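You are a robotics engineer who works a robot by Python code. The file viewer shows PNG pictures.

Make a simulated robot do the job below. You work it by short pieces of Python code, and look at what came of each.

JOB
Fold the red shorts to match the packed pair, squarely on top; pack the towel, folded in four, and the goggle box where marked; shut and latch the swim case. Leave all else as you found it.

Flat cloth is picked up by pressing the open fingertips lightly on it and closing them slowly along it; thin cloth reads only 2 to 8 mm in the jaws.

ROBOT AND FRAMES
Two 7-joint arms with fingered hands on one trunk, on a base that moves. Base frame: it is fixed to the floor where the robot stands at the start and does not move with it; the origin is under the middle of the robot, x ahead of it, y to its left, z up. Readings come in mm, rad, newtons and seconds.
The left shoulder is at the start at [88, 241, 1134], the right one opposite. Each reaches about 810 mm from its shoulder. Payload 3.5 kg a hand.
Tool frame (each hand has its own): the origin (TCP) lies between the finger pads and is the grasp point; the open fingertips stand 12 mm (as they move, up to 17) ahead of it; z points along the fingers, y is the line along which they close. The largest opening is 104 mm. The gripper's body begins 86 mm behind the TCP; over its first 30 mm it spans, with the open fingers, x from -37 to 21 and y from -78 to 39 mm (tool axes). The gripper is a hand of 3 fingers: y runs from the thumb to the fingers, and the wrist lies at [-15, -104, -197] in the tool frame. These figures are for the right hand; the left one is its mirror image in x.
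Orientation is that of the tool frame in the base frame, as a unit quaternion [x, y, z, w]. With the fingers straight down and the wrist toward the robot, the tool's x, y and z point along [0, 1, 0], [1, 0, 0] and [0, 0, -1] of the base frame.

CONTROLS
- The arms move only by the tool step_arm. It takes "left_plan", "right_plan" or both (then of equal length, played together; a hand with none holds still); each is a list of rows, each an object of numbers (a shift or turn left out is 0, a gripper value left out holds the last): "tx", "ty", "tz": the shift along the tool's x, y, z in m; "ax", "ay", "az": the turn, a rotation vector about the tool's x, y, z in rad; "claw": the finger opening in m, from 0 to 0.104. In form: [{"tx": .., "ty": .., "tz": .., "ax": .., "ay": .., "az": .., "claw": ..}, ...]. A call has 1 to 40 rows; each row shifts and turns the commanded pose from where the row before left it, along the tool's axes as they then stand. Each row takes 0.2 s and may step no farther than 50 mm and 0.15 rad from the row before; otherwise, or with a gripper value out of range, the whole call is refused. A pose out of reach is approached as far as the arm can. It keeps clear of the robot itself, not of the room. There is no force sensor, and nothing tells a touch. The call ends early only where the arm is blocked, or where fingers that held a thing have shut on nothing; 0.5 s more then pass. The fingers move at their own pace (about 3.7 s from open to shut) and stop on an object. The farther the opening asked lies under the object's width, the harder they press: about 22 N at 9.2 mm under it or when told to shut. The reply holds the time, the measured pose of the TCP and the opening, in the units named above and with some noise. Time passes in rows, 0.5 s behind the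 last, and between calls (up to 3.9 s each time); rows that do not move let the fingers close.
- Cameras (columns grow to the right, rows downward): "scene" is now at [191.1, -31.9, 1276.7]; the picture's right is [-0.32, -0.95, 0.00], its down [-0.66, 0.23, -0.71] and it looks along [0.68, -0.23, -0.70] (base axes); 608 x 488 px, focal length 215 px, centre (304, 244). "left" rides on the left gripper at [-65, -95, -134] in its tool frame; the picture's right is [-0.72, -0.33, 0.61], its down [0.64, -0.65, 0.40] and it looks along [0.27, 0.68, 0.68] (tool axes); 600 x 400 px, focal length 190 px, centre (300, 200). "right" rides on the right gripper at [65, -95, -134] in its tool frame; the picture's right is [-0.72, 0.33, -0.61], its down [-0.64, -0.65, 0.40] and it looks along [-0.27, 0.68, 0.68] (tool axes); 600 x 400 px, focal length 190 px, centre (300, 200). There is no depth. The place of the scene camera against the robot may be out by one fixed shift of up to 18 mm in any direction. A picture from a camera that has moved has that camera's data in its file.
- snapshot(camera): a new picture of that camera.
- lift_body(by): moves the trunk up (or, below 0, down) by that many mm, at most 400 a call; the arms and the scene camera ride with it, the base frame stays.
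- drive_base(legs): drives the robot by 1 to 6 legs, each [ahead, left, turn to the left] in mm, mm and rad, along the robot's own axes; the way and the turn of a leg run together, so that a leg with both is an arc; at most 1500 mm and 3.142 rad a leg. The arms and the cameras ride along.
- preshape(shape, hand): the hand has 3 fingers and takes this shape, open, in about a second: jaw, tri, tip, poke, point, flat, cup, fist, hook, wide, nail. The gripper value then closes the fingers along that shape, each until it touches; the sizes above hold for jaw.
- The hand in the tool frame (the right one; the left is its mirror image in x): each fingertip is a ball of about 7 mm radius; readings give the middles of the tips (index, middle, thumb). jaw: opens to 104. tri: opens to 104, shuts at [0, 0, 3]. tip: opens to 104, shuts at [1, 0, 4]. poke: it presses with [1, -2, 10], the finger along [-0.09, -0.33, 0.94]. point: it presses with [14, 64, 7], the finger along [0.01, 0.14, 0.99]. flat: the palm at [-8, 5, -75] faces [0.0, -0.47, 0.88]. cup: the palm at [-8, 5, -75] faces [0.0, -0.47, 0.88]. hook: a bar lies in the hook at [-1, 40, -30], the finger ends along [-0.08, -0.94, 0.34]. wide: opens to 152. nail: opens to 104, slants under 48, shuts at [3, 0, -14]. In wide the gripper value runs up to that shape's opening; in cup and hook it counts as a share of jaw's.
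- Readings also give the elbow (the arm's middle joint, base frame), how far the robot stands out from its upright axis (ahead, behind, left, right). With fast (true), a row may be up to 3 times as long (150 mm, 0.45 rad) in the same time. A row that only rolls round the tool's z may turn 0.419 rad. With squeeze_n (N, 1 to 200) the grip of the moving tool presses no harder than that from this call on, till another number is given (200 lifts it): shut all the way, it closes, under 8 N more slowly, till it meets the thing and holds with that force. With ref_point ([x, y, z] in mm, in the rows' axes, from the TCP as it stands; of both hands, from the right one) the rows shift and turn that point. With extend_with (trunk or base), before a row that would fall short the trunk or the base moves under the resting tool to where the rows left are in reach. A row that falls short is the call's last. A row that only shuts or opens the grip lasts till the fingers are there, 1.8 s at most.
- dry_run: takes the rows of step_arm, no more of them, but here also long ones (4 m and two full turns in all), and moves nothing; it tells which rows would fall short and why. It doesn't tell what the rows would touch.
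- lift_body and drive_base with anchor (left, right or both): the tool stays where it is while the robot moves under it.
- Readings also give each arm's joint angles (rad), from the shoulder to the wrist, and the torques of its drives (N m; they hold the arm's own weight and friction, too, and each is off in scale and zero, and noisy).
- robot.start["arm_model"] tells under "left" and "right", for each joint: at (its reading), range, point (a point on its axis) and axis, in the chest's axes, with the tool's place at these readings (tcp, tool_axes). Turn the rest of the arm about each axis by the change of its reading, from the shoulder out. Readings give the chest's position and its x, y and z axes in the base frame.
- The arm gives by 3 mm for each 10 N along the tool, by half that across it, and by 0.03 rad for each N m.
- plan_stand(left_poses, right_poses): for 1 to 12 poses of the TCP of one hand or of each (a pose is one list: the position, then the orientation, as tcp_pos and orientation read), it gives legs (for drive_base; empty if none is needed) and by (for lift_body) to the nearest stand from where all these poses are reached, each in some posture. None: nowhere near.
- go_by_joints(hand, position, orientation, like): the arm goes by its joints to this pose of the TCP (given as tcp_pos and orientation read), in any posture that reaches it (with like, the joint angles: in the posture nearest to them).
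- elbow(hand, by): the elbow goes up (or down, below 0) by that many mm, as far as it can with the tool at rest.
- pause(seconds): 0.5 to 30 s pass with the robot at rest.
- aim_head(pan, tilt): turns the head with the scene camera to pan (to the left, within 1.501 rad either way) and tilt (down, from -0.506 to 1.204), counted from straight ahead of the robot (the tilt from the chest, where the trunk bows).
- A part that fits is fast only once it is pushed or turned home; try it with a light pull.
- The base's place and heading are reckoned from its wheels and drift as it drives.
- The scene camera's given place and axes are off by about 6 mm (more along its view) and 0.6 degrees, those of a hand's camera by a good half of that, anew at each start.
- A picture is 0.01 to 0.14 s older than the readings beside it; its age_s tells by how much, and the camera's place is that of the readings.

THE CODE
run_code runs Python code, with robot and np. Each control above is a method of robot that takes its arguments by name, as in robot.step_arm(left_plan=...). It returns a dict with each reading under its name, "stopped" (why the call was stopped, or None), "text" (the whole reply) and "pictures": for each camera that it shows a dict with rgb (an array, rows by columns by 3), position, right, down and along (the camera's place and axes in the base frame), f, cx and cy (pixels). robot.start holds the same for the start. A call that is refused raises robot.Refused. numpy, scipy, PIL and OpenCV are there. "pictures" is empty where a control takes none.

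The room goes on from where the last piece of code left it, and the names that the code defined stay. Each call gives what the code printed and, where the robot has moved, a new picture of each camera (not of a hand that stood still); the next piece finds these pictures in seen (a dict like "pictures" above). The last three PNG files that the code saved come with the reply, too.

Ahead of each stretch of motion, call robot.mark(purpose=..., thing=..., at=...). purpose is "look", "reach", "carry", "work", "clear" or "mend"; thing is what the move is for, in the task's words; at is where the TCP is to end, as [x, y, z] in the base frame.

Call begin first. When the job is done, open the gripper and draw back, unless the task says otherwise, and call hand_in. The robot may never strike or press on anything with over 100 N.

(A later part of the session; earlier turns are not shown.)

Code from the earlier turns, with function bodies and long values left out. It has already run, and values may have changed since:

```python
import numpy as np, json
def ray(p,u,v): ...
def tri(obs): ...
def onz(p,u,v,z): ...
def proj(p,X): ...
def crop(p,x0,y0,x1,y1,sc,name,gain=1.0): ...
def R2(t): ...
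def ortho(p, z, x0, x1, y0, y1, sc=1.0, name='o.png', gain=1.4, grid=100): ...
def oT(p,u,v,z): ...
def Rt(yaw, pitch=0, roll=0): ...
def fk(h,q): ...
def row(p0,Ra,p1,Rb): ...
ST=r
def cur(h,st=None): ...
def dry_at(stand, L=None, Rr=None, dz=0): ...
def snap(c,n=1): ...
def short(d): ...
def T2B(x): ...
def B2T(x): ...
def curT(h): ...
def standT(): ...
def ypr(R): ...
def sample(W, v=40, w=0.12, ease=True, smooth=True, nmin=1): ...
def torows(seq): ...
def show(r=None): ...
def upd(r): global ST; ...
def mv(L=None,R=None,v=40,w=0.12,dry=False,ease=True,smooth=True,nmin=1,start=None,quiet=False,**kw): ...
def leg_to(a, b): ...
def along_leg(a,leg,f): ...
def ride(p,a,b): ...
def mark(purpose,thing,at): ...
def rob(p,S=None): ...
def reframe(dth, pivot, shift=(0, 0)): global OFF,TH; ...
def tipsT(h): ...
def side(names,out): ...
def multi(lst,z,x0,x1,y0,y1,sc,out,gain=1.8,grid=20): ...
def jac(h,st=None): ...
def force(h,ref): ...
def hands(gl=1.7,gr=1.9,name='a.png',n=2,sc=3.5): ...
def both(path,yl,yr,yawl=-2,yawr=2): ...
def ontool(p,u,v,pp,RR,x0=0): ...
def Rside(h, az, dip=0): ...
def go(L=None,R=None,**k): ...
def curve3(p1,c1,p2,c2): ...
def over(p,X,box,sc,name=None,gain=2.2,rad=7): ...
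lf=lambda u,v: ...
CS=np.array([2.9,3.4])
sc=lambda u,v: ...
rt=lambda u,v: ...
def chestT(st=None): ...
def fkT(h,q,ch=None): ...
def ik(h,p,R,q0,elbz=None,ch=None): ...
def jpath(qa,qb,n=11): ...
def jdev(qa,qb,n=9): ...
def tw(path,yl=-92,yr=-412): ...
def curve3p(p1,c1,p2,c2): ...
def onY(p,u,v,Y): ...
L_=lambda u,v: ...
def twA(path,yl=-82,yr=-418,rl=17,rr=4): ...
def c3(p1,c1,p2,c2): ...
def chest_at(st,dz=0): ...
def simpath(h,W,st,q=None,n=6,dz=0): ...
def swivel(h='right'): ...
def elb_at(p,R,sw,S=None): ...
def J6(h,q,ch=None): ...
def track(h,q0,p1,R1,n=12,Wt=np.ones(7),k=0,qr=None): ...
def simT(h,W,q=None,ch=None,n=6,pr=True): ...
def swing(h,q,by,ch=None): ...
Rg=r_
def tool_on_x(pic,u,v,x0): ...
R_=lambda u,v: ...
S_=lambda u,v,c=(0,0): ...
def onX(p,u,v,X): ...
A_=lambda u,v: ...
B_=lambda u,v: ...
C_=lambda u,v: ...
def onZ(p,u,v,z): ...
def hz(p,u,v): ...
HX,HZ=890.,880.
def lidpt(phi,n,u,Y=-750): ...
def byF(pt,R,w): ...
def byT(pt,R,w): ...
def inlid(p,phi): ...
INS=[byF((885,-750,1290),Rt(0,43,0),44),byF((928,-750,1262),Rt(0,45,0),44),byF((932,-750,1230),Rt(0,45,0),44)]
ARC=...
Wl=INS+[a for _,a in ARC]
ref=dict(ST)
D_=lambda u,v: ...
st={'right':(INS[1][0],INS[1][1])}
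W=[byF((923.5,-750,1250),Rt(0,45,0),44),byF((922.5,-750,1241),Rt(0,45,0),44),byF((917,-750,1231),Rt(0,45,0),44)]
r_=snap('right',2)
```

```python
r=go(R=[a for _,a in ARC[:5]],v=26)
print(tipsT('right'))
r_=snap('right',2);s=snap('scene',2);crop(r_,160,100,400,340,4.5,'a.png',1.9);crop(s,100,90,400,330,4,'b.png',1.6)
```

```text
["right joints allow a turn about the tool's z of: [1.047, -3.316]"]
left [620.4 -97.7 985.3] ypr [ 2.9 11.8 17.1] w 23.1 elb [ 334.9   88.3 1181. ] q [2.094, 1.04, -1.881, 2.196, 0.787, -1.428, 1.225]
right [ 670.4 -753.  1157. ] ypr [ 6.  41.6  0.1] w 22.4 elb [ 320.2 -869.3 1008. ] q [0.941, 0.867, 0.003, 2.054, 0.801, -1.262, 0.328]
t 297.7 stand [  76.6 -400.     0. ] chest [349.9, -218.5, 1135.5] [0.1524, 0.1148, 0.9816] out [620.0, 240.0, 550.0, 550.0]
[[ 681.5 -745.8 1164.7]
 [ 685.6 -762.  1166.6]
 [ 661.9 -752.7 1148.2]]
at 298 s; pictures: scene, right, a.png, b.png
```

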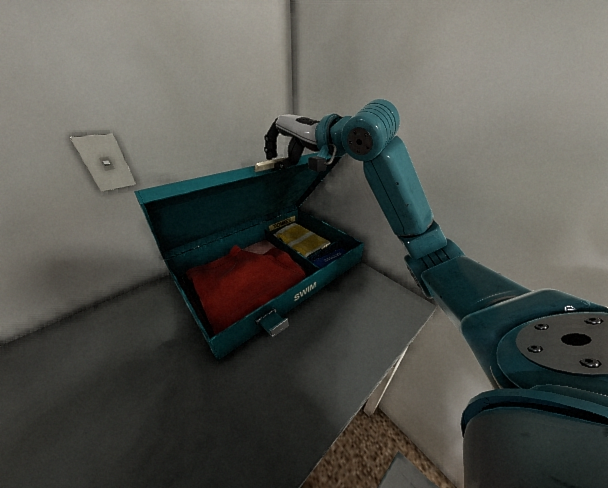

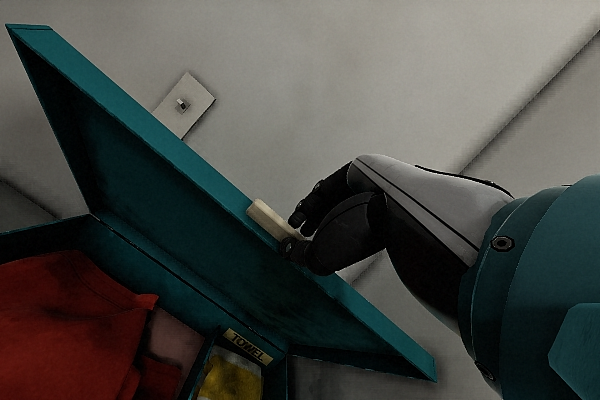

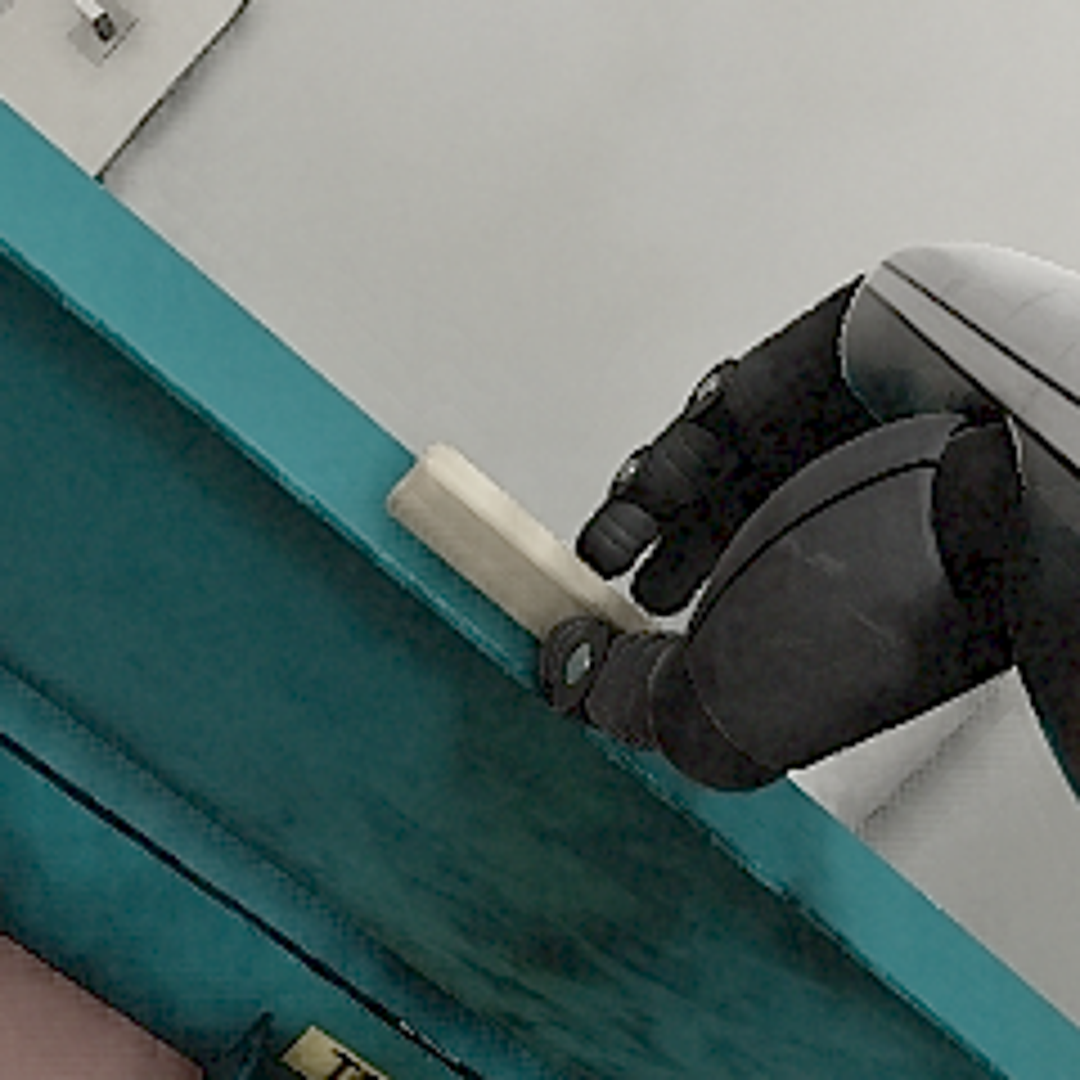

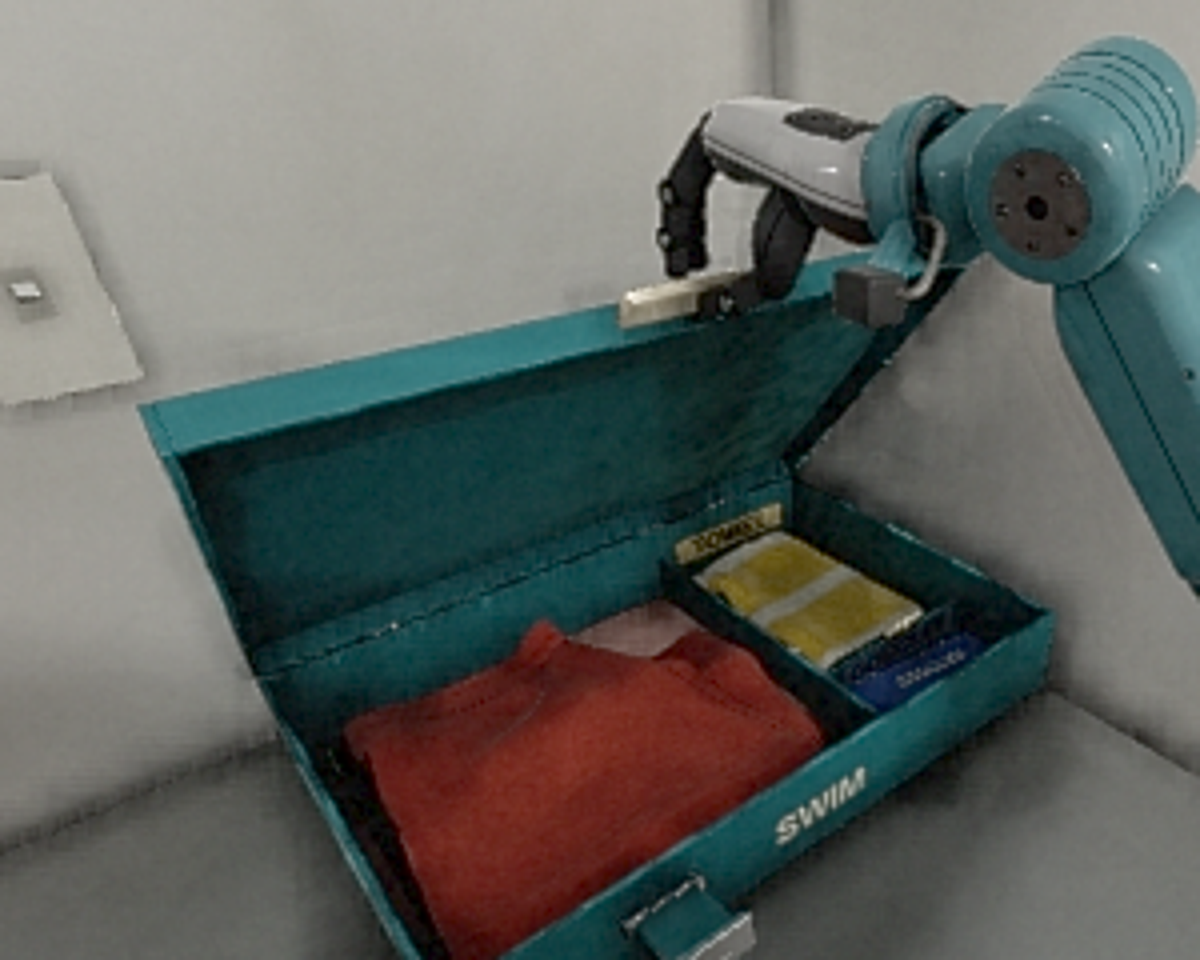

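```python
E_=lambda u,v:(r_,160+u/4.5,100+v/4.5)
pts={n:onY(*E_(u,v),-706.5) for n,u,v in[('base low',387,505),('end low',422,466),('end top',440,445)]}
for n,p in pts.items(): print(n,p.round(1),inlid(p,48))
print('thumb',inlid(tipsT('right')[2],48),'fingers',inlid(tipsT('right')[0],48))
print('lid corner',inlid(onY(r_,6,25,-485),48),inlid(onY(r_,50,27,-485),48),'hinge',onY(r_,91,213,-485).round())
```

```text
base low [-5100.7  -706.5  2835.9] [-3143.2  5462.1]
end low [-3708.1  -706.5  2166.6] [-2556.1  4032.9]
end top [-139.5 -706.5 1322.7] [-468.8 1017.9]
thumb [ 10. 352.] fingers [ 35.5 351.1]
lid corner [ 15.8 331.4] [ 40.5 330.8] hinge [ 900. -485.  882.]
at 298 s; pictures: none, as the robot has not moved
```

```python
F_=lambda u,v:(s,100+u/4+CS[0],90+v/4+CS[1])
for n,a,b in[('base low',(387,505),(621,329)),('end low',(422,466),(621,303)),('end top',(440,445),(628,292))]:
    x,e=tri([E_(*a),F_(*b)]);print(n,B2T(x).round(1),inlid(B2T(x),48),e.round(1))
for n,a,b in[('rim corner',(6,25),(165,456)),('top corner',(50,27),(138,405))]:
    x,e=tri([(r_,*a),F_(*b)]);print(n,B2T(x).round(1),inlid(B2T(x),48),e.round(1))
# rays in the XZ plane: where do they meet u=360 and u=337
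for n,a,u0 in[('end low',(422,466),360),('base low',(387,505),337),('end top',(440,445),360)]:
    o,d=ray(*E_(*a));o2=B2T(o);d2=B2T(o+d)-o2;print(n,[inlid(o2+d2*t,48).tolist() for t in(150,165,180)])
```

```text
base low [ 679.5 -705.5 1140.7] [ 18.1 334.6] [3.1 3.1]
end low [ 675.9 -705.6 1154.1] [ 24.3 346.9] [1.6 1.6]
end top [ 666.8 -705.5 1161.7] [ 22.6 358.7] [1.5 1.5]
rim corner [ 679.2 -484.7 1134.4] [ 13.6 330.1] [2.7 2.7]
top corner [ 698.2 -484.6 1150.6] [ 38.6 329.4] [2.4 2.4]
end low [[10.1, 369.9], [18.7, 357.7], [27.3, 345.4]]
base low [[2.8, 365.2], [10.7, 352.4], [18.6, 339.6]]
end top [[13.9, 372.7], [22.9, 360.7], [31.9, 348.7]]
at 298 s; pictures: none, as the robot has not moved
```

```python
p,R=curT('right');print(((tipsT('right')-p)@R).round(1),ST['right_fingertips'])
im=over(r_,list(tipsT('right'))+[p+R@[0,-18.7,2.7]],(260,190,340,280),11,'a.png',1.9)
```

```text
[[  6.   13.9   2.1]
 [-10.5  17.    2.3]
 [  1.2 -12.1   1. ]] [[6.0, 13.9, 2.1], [-10.5, 17.0, 2.3], [1.2, -12.1, 1.0]]
at 298 s; pictures: a.png
```

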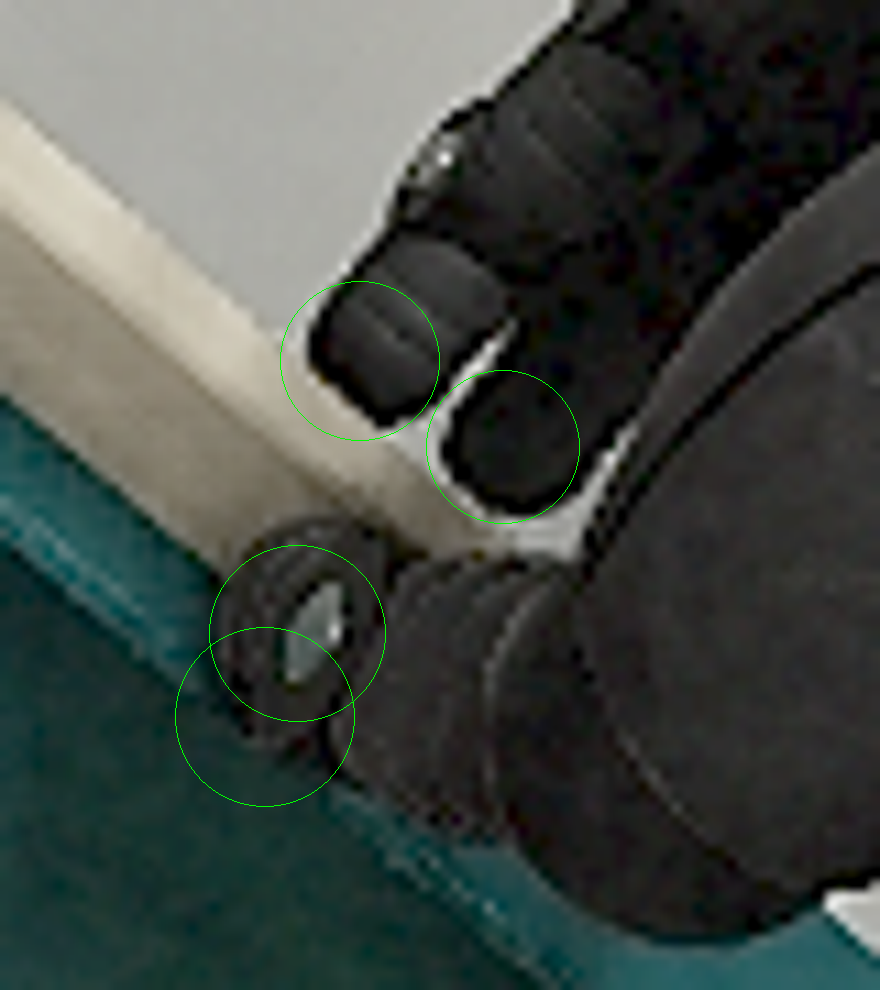

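```python
A2=[byT(lidpt(38,4,347,-757),Rt(11,46,0),28),byT(lidpt(28,2,346,-758),Rt(16,50,0),31),byT(lidpt(18,2,346,-758),Rt(18,54,0),35),byT(lidpt(9,2,346,-758),Rt(18,56,0),38),byT(lidpt(3,2,346,-758),Rt(18,57,0),41)]
r=go(R=A2,v=30)
if r is not None and not r.get('stopped'):
    r=go(R=[byT(lidpt(0,-5,346,-758),Rt(18,57,0),44)],v=8,ease=False)
print(tipsT('right'))
r_=snap('right',2);s=snap('scene',3);crop(r_,60,40,400,340,3.5,'a.png',1.9);crop(s,140,180,400,380,4.6,'b.png',1.6)
```

```text
["right joints allow a turn about the tool's z of: [0.698, -3.84]"]
left [620.4 -97.9 985.4] ypr [ 2.9 12.  17.1] w 23.1 elb [ 334.9   88.3 1181. ] q [2.094, 1.04, -1.881, 2.196, 0.785, -1.426, 1.225]
right [ 556.7 -753.7  923.9] ypr [18.1 57.  -0.2] w 42.2 elb [  91.6 -762.3  865. ] q [-0.169, 0.37, 0.543, 2.143, 1.656, -0.602, -1.005]
t 300.4 stand [  76.6 -400.     0. ] chest [350.0, -218.7, 1135.7] [0.1523, 0.1146, 0.9817] out [590.0, 240.0, 550.0, 500.0]
["right joints allow a turn about the tool's z of: [0.698, -4.014]"]
left [620.4 -97.7 985.3] ypr [ 2.9 12.  17.1] w 23.1 elb [ 334.9   88.3 1181. ] q [2.093, 1.04, -1.881, 2.196, 0.785, -1.426, 1.225]
right [ 557.3 -753.7  902.2] ypr [17.6 57.   0.3] w 42.7 elb [  91.8 -748.7  860. ] q [-0.162, 0.326, 0.532, 2.086, 1.712, -0.627, -1.117]
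t 301.6 stand [  76.6 -400.     0. ] chest [349.8, -218.5, 1135.8] [0.1522, 0.1147, 0.9817] out [590.0, 240.0, 550.0, 490.0]
[[ 574.1 -742.   925.9]
 [ 579.  -758.   924.2]
 [ 545.  -758.2  875.9]]
at 302 s; pictures: scene, right, a.png, b.png
```

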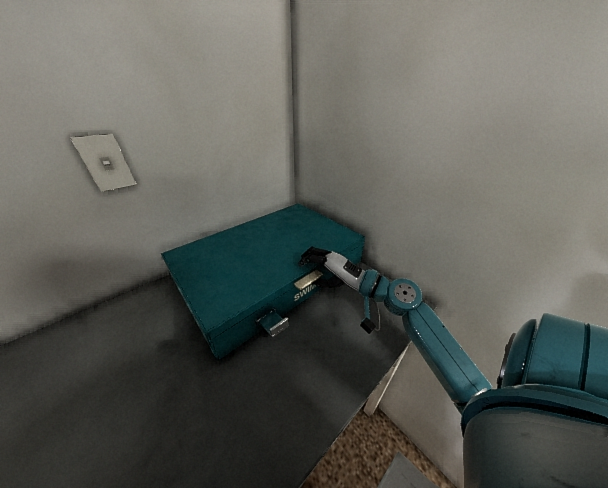

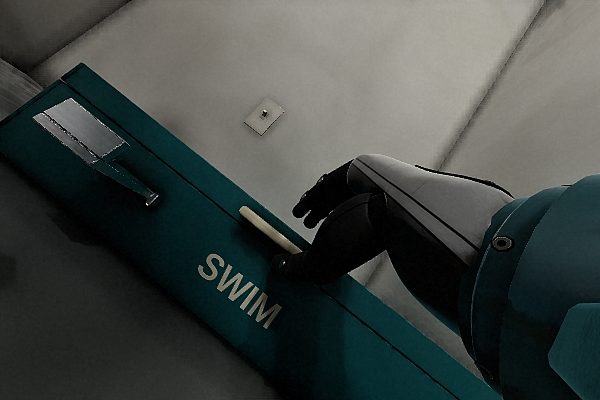

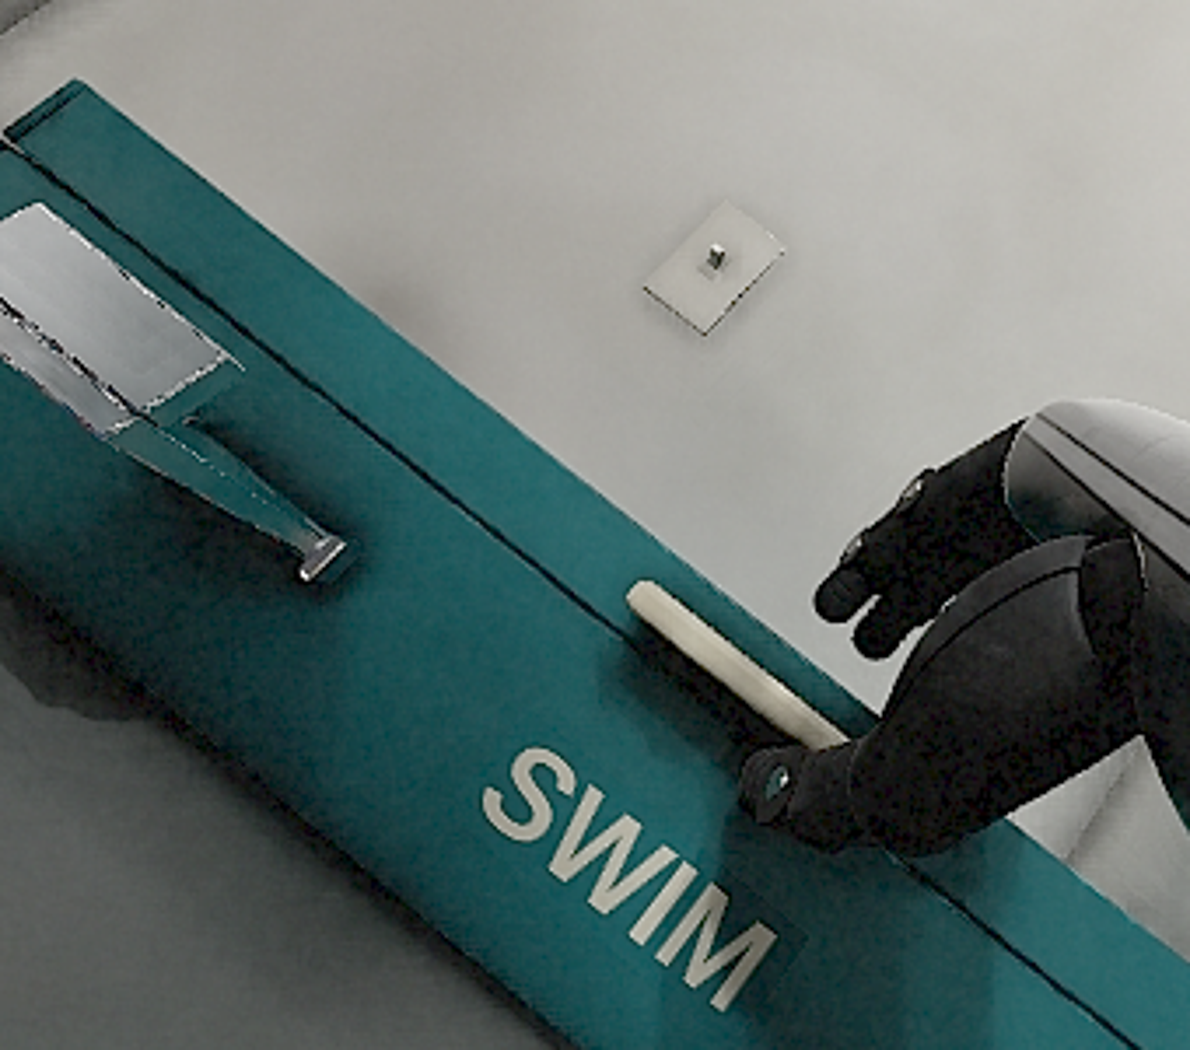

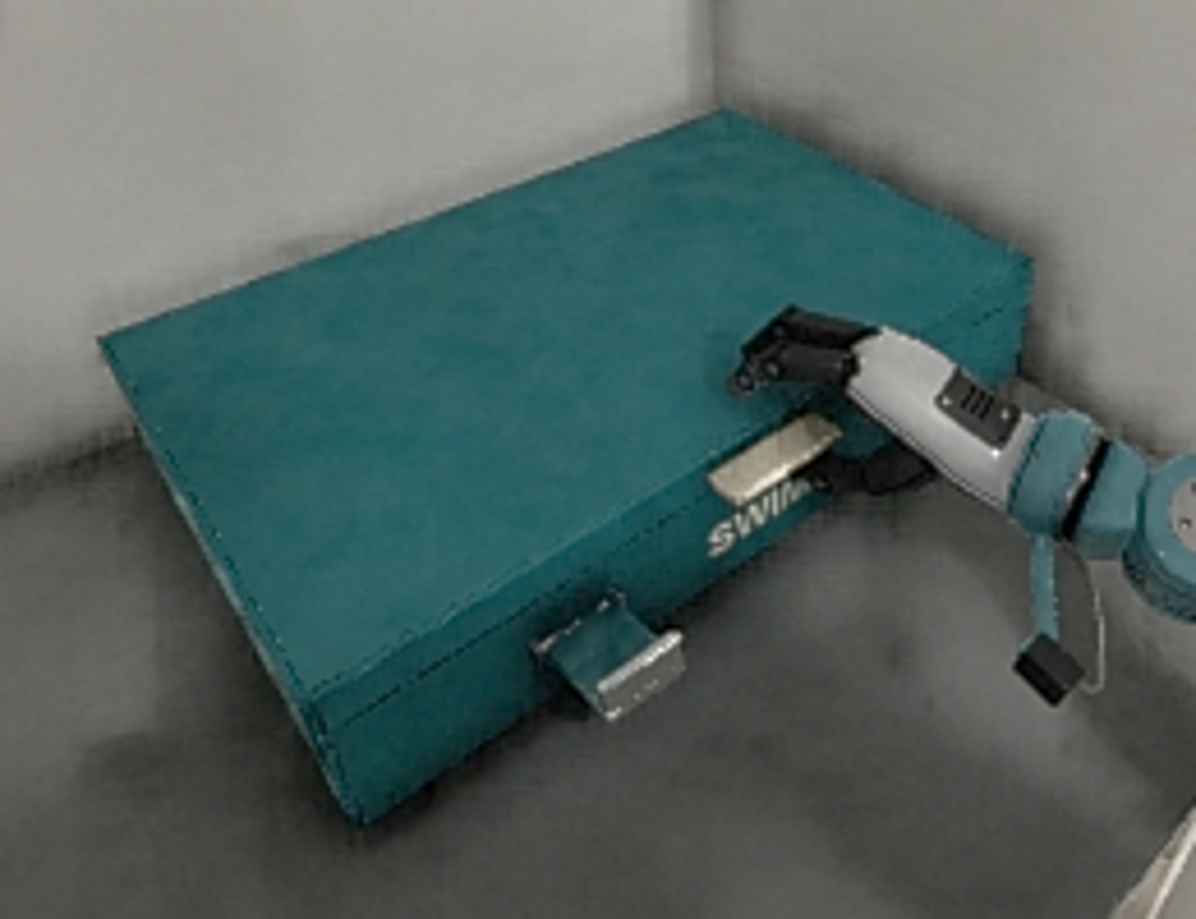

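```python
G_=lambda u,v:(r_,60+u/3.5,40+v/3.5);H_=lambda u,v:(Rg,130+u/3.8,120+v/3.8)
for n,a,b in[('end bottom',(105,437),(698,788)),('end seam',(135,413),(713,793)),('hook tip outer',(228,353),(780,800)),('hook tip inner',(243,368),(792,806)),('pin',(322,558),(835,906))]:
    x,e=tri([G_(*a),H_(*b)]);print(n,B2T(x).round(1),e.round(1))
print('hook left',B2T(tri([G_(40,203),H_(810,608)])[0]).round(1))
for X in(557,):
    print('lid top edge',[onX(*G_(u,v),X).round().tolist() for u,v in[(80,80),(640,535),(1180,950)]],'seam',[onX(*G_(u,v),X).round().tolist() for u,v in[(5,143),(600,612),(1130,1040)]],'bracket',[onX(*G_(u,v),X).round().tolist() for u,v in[(360,555),(315,590)]])
crop(r_,20,80,180,220,7,'a.png',2.0);Rk2=r_
```

```text
end bottom [ 488.5 -637.   862.8] [1.2 1.2]
end seam [ 488.1 -637.8  868.4] [1.1 1.1]
hook tip outer [ 492.4 -636.5  883.5] [1.1 1.1]
hook tip inner [ 497.1 -635.9  882.5] [1.2 1.2]
pin [ 545.5 -640.1  854.4] [1.1 1.1]
hook left [ 491.2 -595.9  883.8]
lid top edge [[557.0, -490.0, 909.0], [557.0, -691.0, 905.0], [557.0, -868.0, 907.0]] seam [[557.0, -491.0, 883.0], [557.0, -697.0, 884.0], [557.0, -868.0, 882.0]] bracket [[557.0, -641.0, 858.0], [557.0, -639.0, 845.0]]
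at 302 s; pictures: a.png
```

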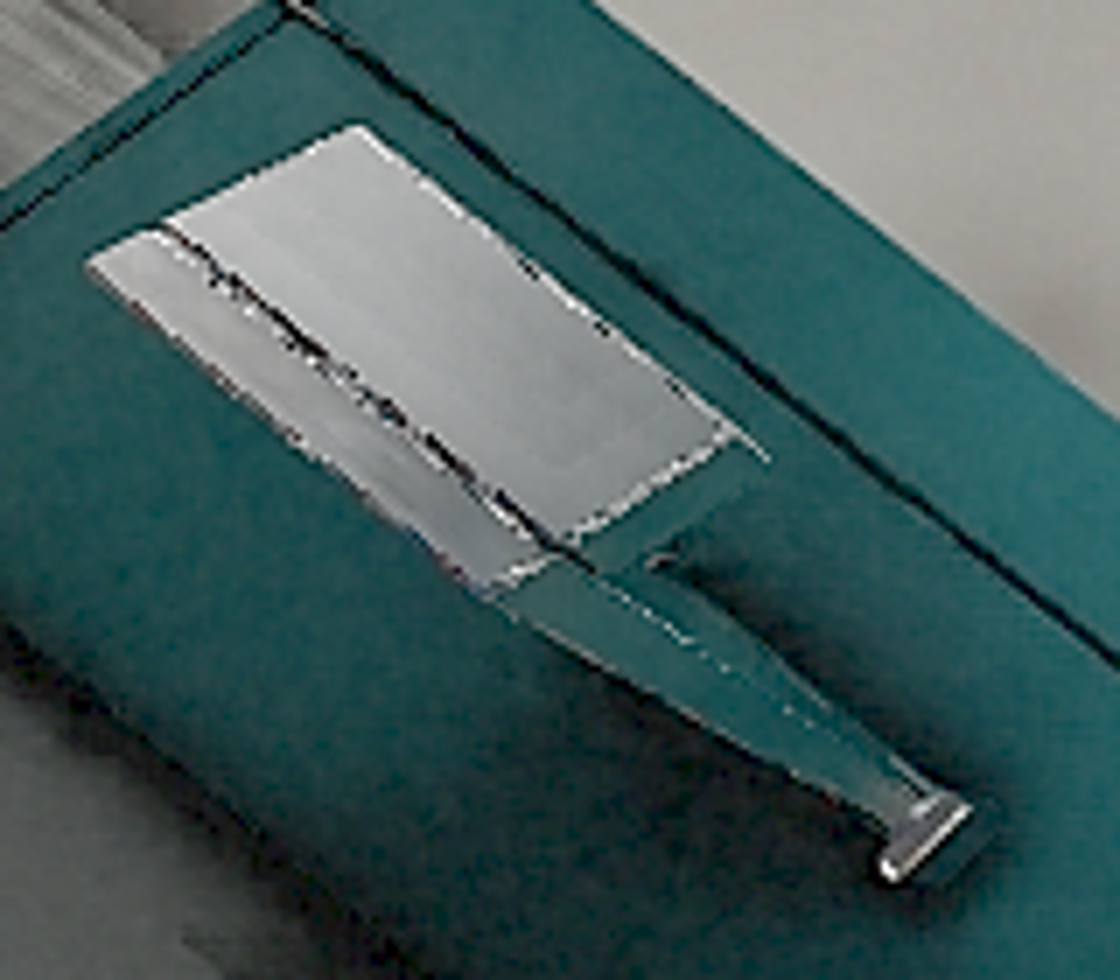

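```python
PX,PZ,PY=551.5,852.,-616.
def lat(th,r=54,off=9.7):
    a=np.radians(th);return (PX-r*np.cos(a)-off*np.sin(a),PY,PZ+r*np.sin(a)-off*np.cos(a))
Rla=Rt(28,55,0)
AP=[byT((505,-752,870),Rt(20,56,0),58),byT((466,-690,850),Rt(26,55,0),58),byT((472,-625,841),Rla,58),byT((495,PY,843),Rla,58)]
FL=[byT(lat(t),Rt(28-(t-12)*0.13,55,0),58) for t in(20,35,50,65,80,88)]
simT('right',AP+FL);mv(R=AP+FL,dry=True,v=25)
mark('reach','swim case latch',AP[-1][0])
r=go(R=AP,v=28)
ref=dict(ST);print(tipsT('right'))
r_=snap('right',2);s=snap('scene',3);crop(r_,160,120,400,340,4.5,'a.png',1.9);crop(s,200,260,380,400,6,'b.png',1.6)
```

```text
r [ 522. -746.  902.] [-0.3  0.3  0.6  2.2  1.8 -0.7 -1.1] err 0 elb [  62. -742.  867.] wr [ 319. -836.  926.]
r [ 483. -682.  881.] [-0.4  0.2  0.5  2.3  1.8 -0.7 -1.3] err 0 elb [  26. -707.  872.] wr [ 290. -792.  909.]
r [ 489. -616.  872.] [-0.4  0.1  0.3  2.3  1.6 -0.7 -1.3] err 0 elb [  27. -682.  866.] wr [ 300. -734.  900.]
r [ 512. -607.  874.] [-0.3  0.1  0.3  2.3  1.5 -0.6 -1.2] err 0 elb [  50. -684.  856.] wr [ 323. -725.  902.]
r [ 514. -608.  893.] [-0.3  0.1  0.3  2.4  1.4 -0.6 -1. ] err 0 elb [  54. -685.  854.] wr [ 323. -721.  920.]
r [ 519. -608.  906.] [-0.3  0.1  0.3  2.4  1.3 -0.7 -0.9] err 0 elb [  60. -678.  851.] wr [ 324. -715.  934.]
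r [ 527. -609.  919.] [-0.2  0.1  0.3  2.4  1.2 -0.7 -0.8] err 0 elb [  71. -667.  846.] wr [ 329. -709.  946.]
r [ 537. -609.  928.] [-0.2  0.   0.3  2.4  1.1 -0.7 -0.8] err 0 elb [  86. -654.  840.] wr [ 336. -703.  956.]
r [ 550. -610.  935.] [-0.1 -0.   0.3  2.4  0.9 -0.7 -0.7] err 0 elb [ 103. -642.  836.] wr [ 346. -697.  963.]
r [ 558. -610.  937.] [-0.1 -0.   0.3  2.4  0.9 -0.8 -0.7] err 0 elb [ 111. -635.  834.] wr [ 352. -693.  965.]
14 rows: every row is in reach
["right joints allow a turn about the tool's z of: [0.349, -3.491]"]
left [620.4 -97.7 985.3] ypr [ 2.9 12.  17.1] w 23.1 elb [ 334.9   88.3 1181. ] q [2.094, 1.04, -1.881, 2.196, 0.785, -1.426, 1.225]
right [ 511.8 -606.8  873.8] ypr [28.2 55.2 -0.2] w 56.1 elb [  45.4 -723.9  867. ] q [-0.332, 0.267, 0.197, 2.29, 1.567, -0.487, -1.173]
t 304.0 stand [  76.6 -400.     0. ] chest [349.8, -218.5, 1135.7] [0.1522, 0.1148, 0.9817] out [590.0, 240.0, 550.0, 380.0]
[[ 529.9 -590.2  900.3]
 [ 538.8 -604.7  901.4]
 [ 495.6 -615.6  842. ]]
at 304 s; pictures: scene, right, a.png, b.png
```

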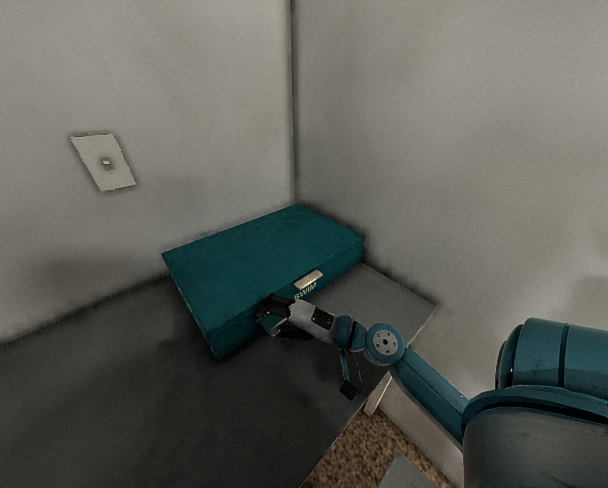

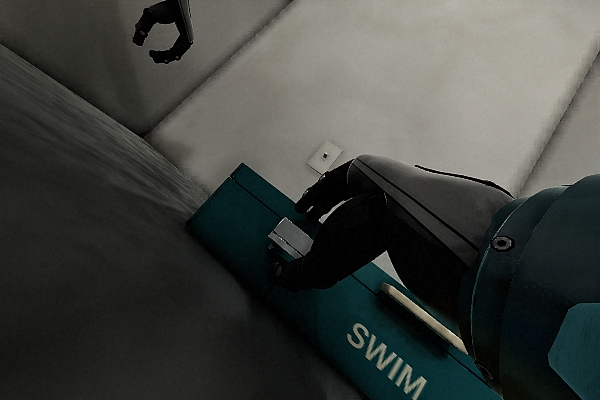

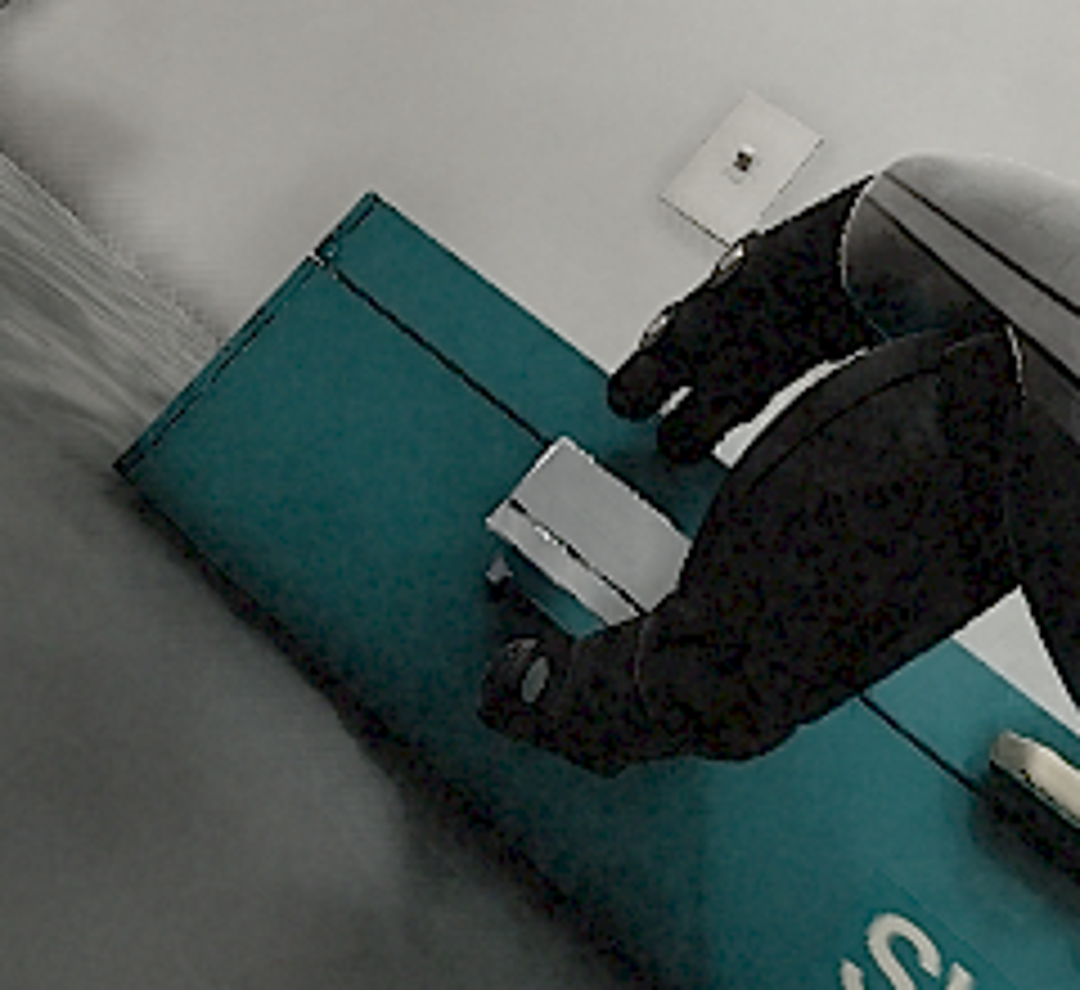

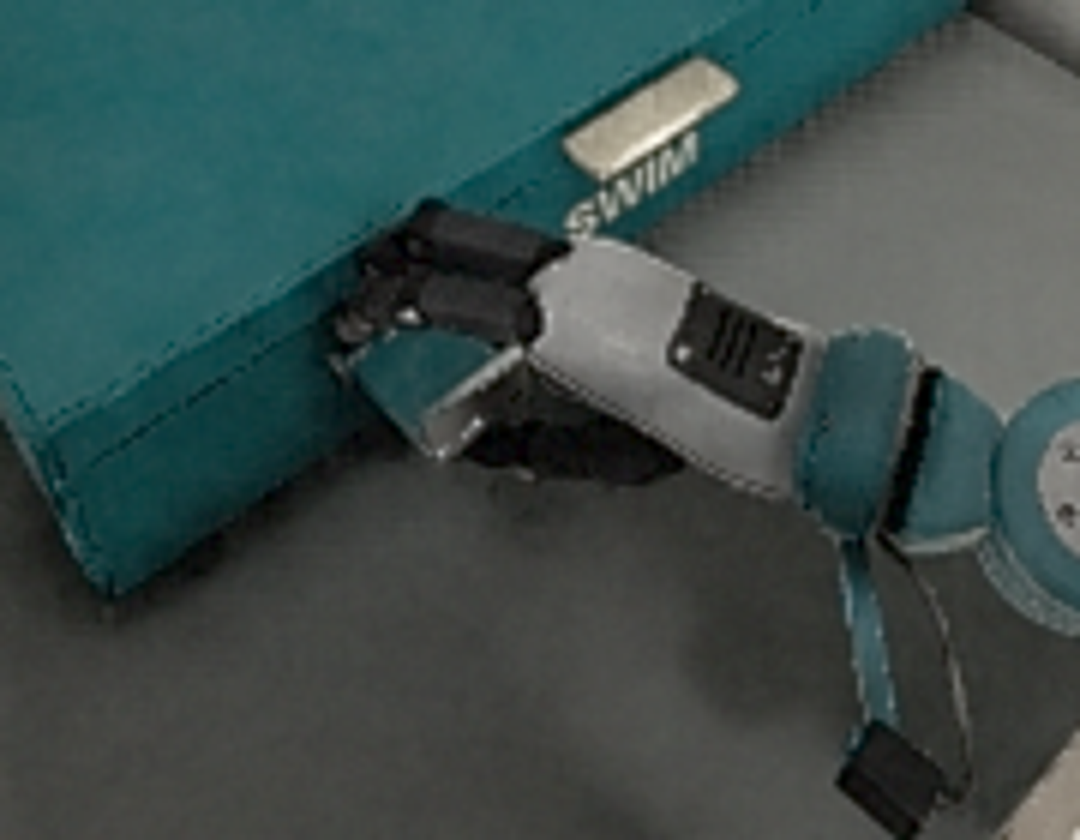

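```python
mark('work','swim case latch',FL[-1][0])
FL=[byT(lat(t),Rt(28-(t-12)*0.05,55,0),58) for t in(20,35,50,65,76)]
r=go(R=FL,v=12)
print(FL[-1][0].round(1),force('right',ref).round(1),tipsT('right'))
r_=snap('right',2);s=snap('scene',3);crop(r_,160,120,400,340,4.5,'a.png',1.9);crop(s,200,260,380,400,6,'b.png',1.6)
```

```text
["right joints allow a turn about the tool's z of: [0.175, -4.014]"]
left [620.3 -97.8 985.3] ypr [ 2.8 11.9 17.2] w 23.1 elb [ 334.9   88.3 1181. ] q [2.094, 1.04, -1.881, 2.196, 0.785, -1.426, 1.225]
right [ 545.4 -608.9  933.9] ypr [24.7 55.   0.3] w 57.4 elb [  95.3 -712.5  847. ] q [-0.145, 0.225, 0.225, 2.407, 1.08, -0.623, -0.634]
t 305.9 stand [  76.6 -400.     0. ] chest [349.8, -218.5, 1135.7] [0.1522, 0.1147, 0.9817] out [590.0, 240.0, 550.0, 380.0]
[ 546.  -608.1  933.5] [-10.7  -2.5  -1.4] [[ 564.6 -593.3  960.4]
 [ 572.6 -608.3  961.4]
 [ 528.6 -616.6  902.2]]
at 306 s; pictures: scene, right, a.png, b.png
```

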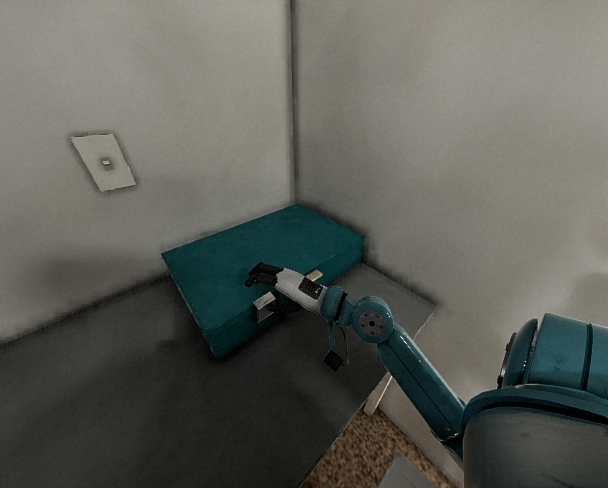

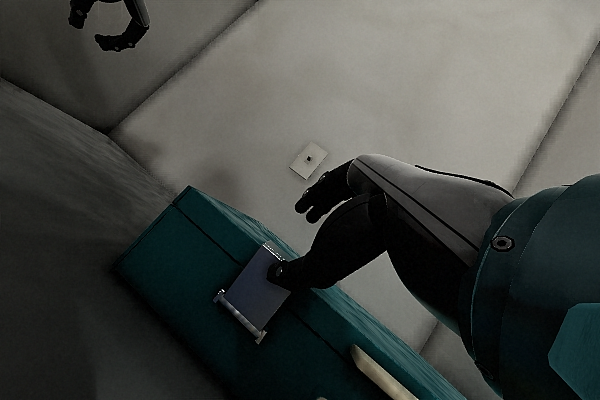

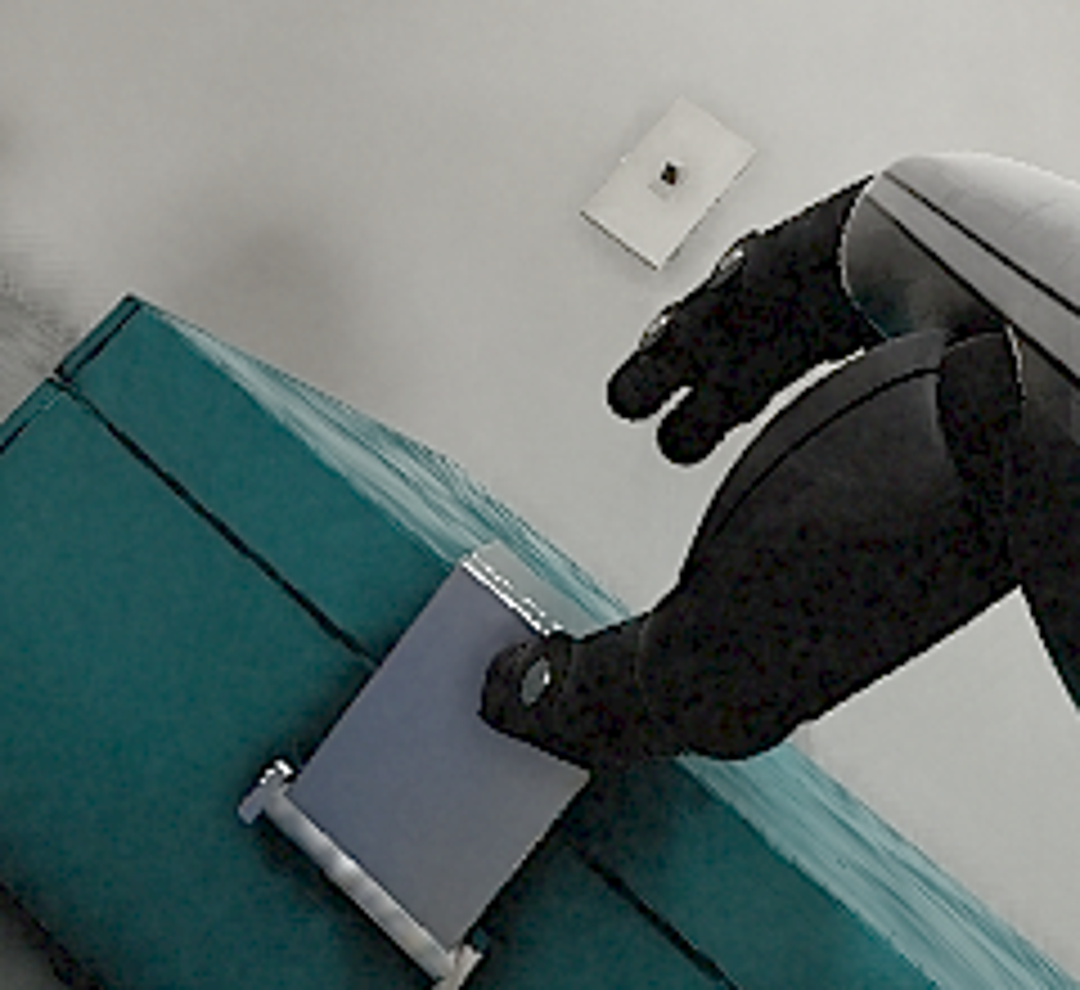

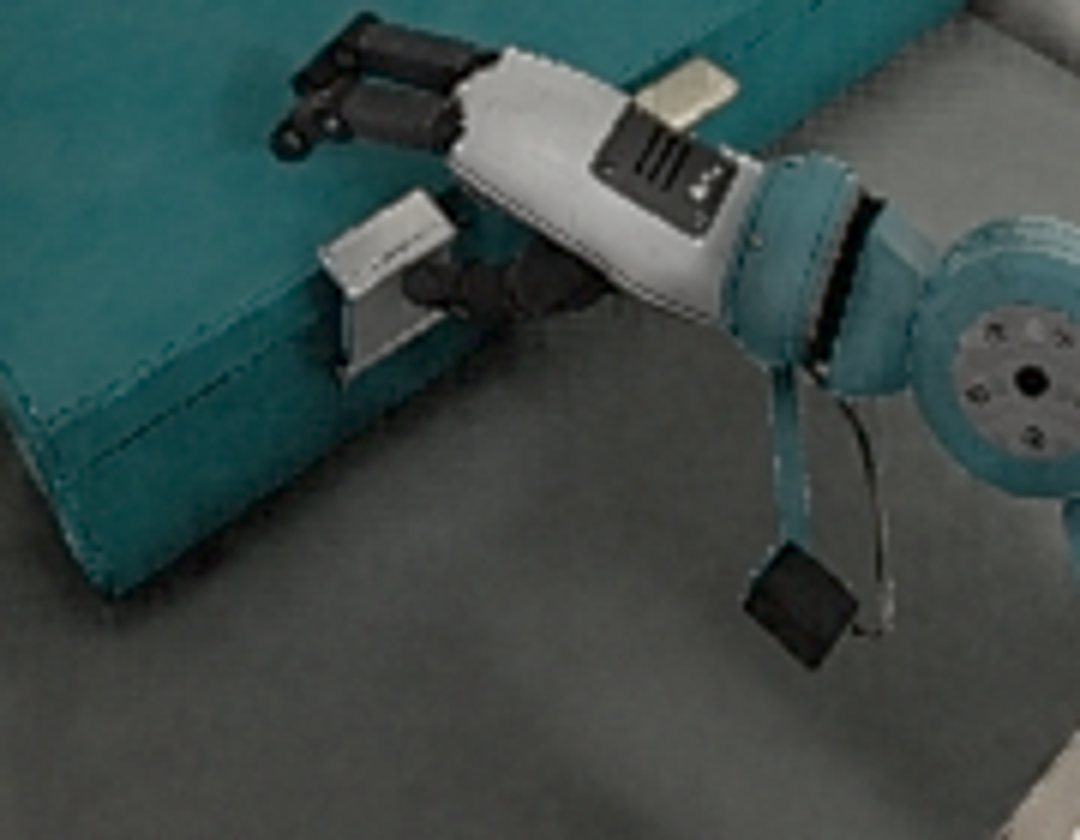

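```python
ref=dict(ST);R1_=FL[-1][1];p0=FL[-1][0];t0=np.array(lat(76))
for X in(537,542,546):
    tgt=p0+np.array([X,PY,905.])-t0
    prev=(p0,R1_) if X==537 else (last,R1_)
    r=mv(R=[(tgt,R1_)],start={'right':prev},v=5,ease=False,quiet=True);last=tgt
    f=force('right',ref);print(X,'err',(curT('right')[0]-tgt).round(1),'F',f.round(1),'thumb',tipsT('right')[2].round(1),'chest',ST['chest axes'][2])
    if f[0]<-7: break
r_=snap('right',2);s=snap('scene',3);crop(r_,160,120,400,380,4.2,'a.png',1.9);crop(s,200,260,380,400,6,'b.png',1.6)
```

```text
537 err [-0.2 -0.5 -0.2] F [-2.9 -1.4  0.4] thumb [ 537.1 -616.   904.5] chest [0.1522, 0.1147, 0.9817]
542 err [-0.3 -0.3  0.5] F [-3.  -1.3  1.3] thumb [ 541.  -616.7  903.9] chest [0.1522, 0.1147, 0.9817]
546 err [-2.4 -0.5  0.8] F [-13.4  -2.3   2.2] thumb [ 542.3 -615.5  903.5] chest [0.1517, 0.1143, 0.9818]
at 308 s; pictures: scene, right, a.png, b.png
```

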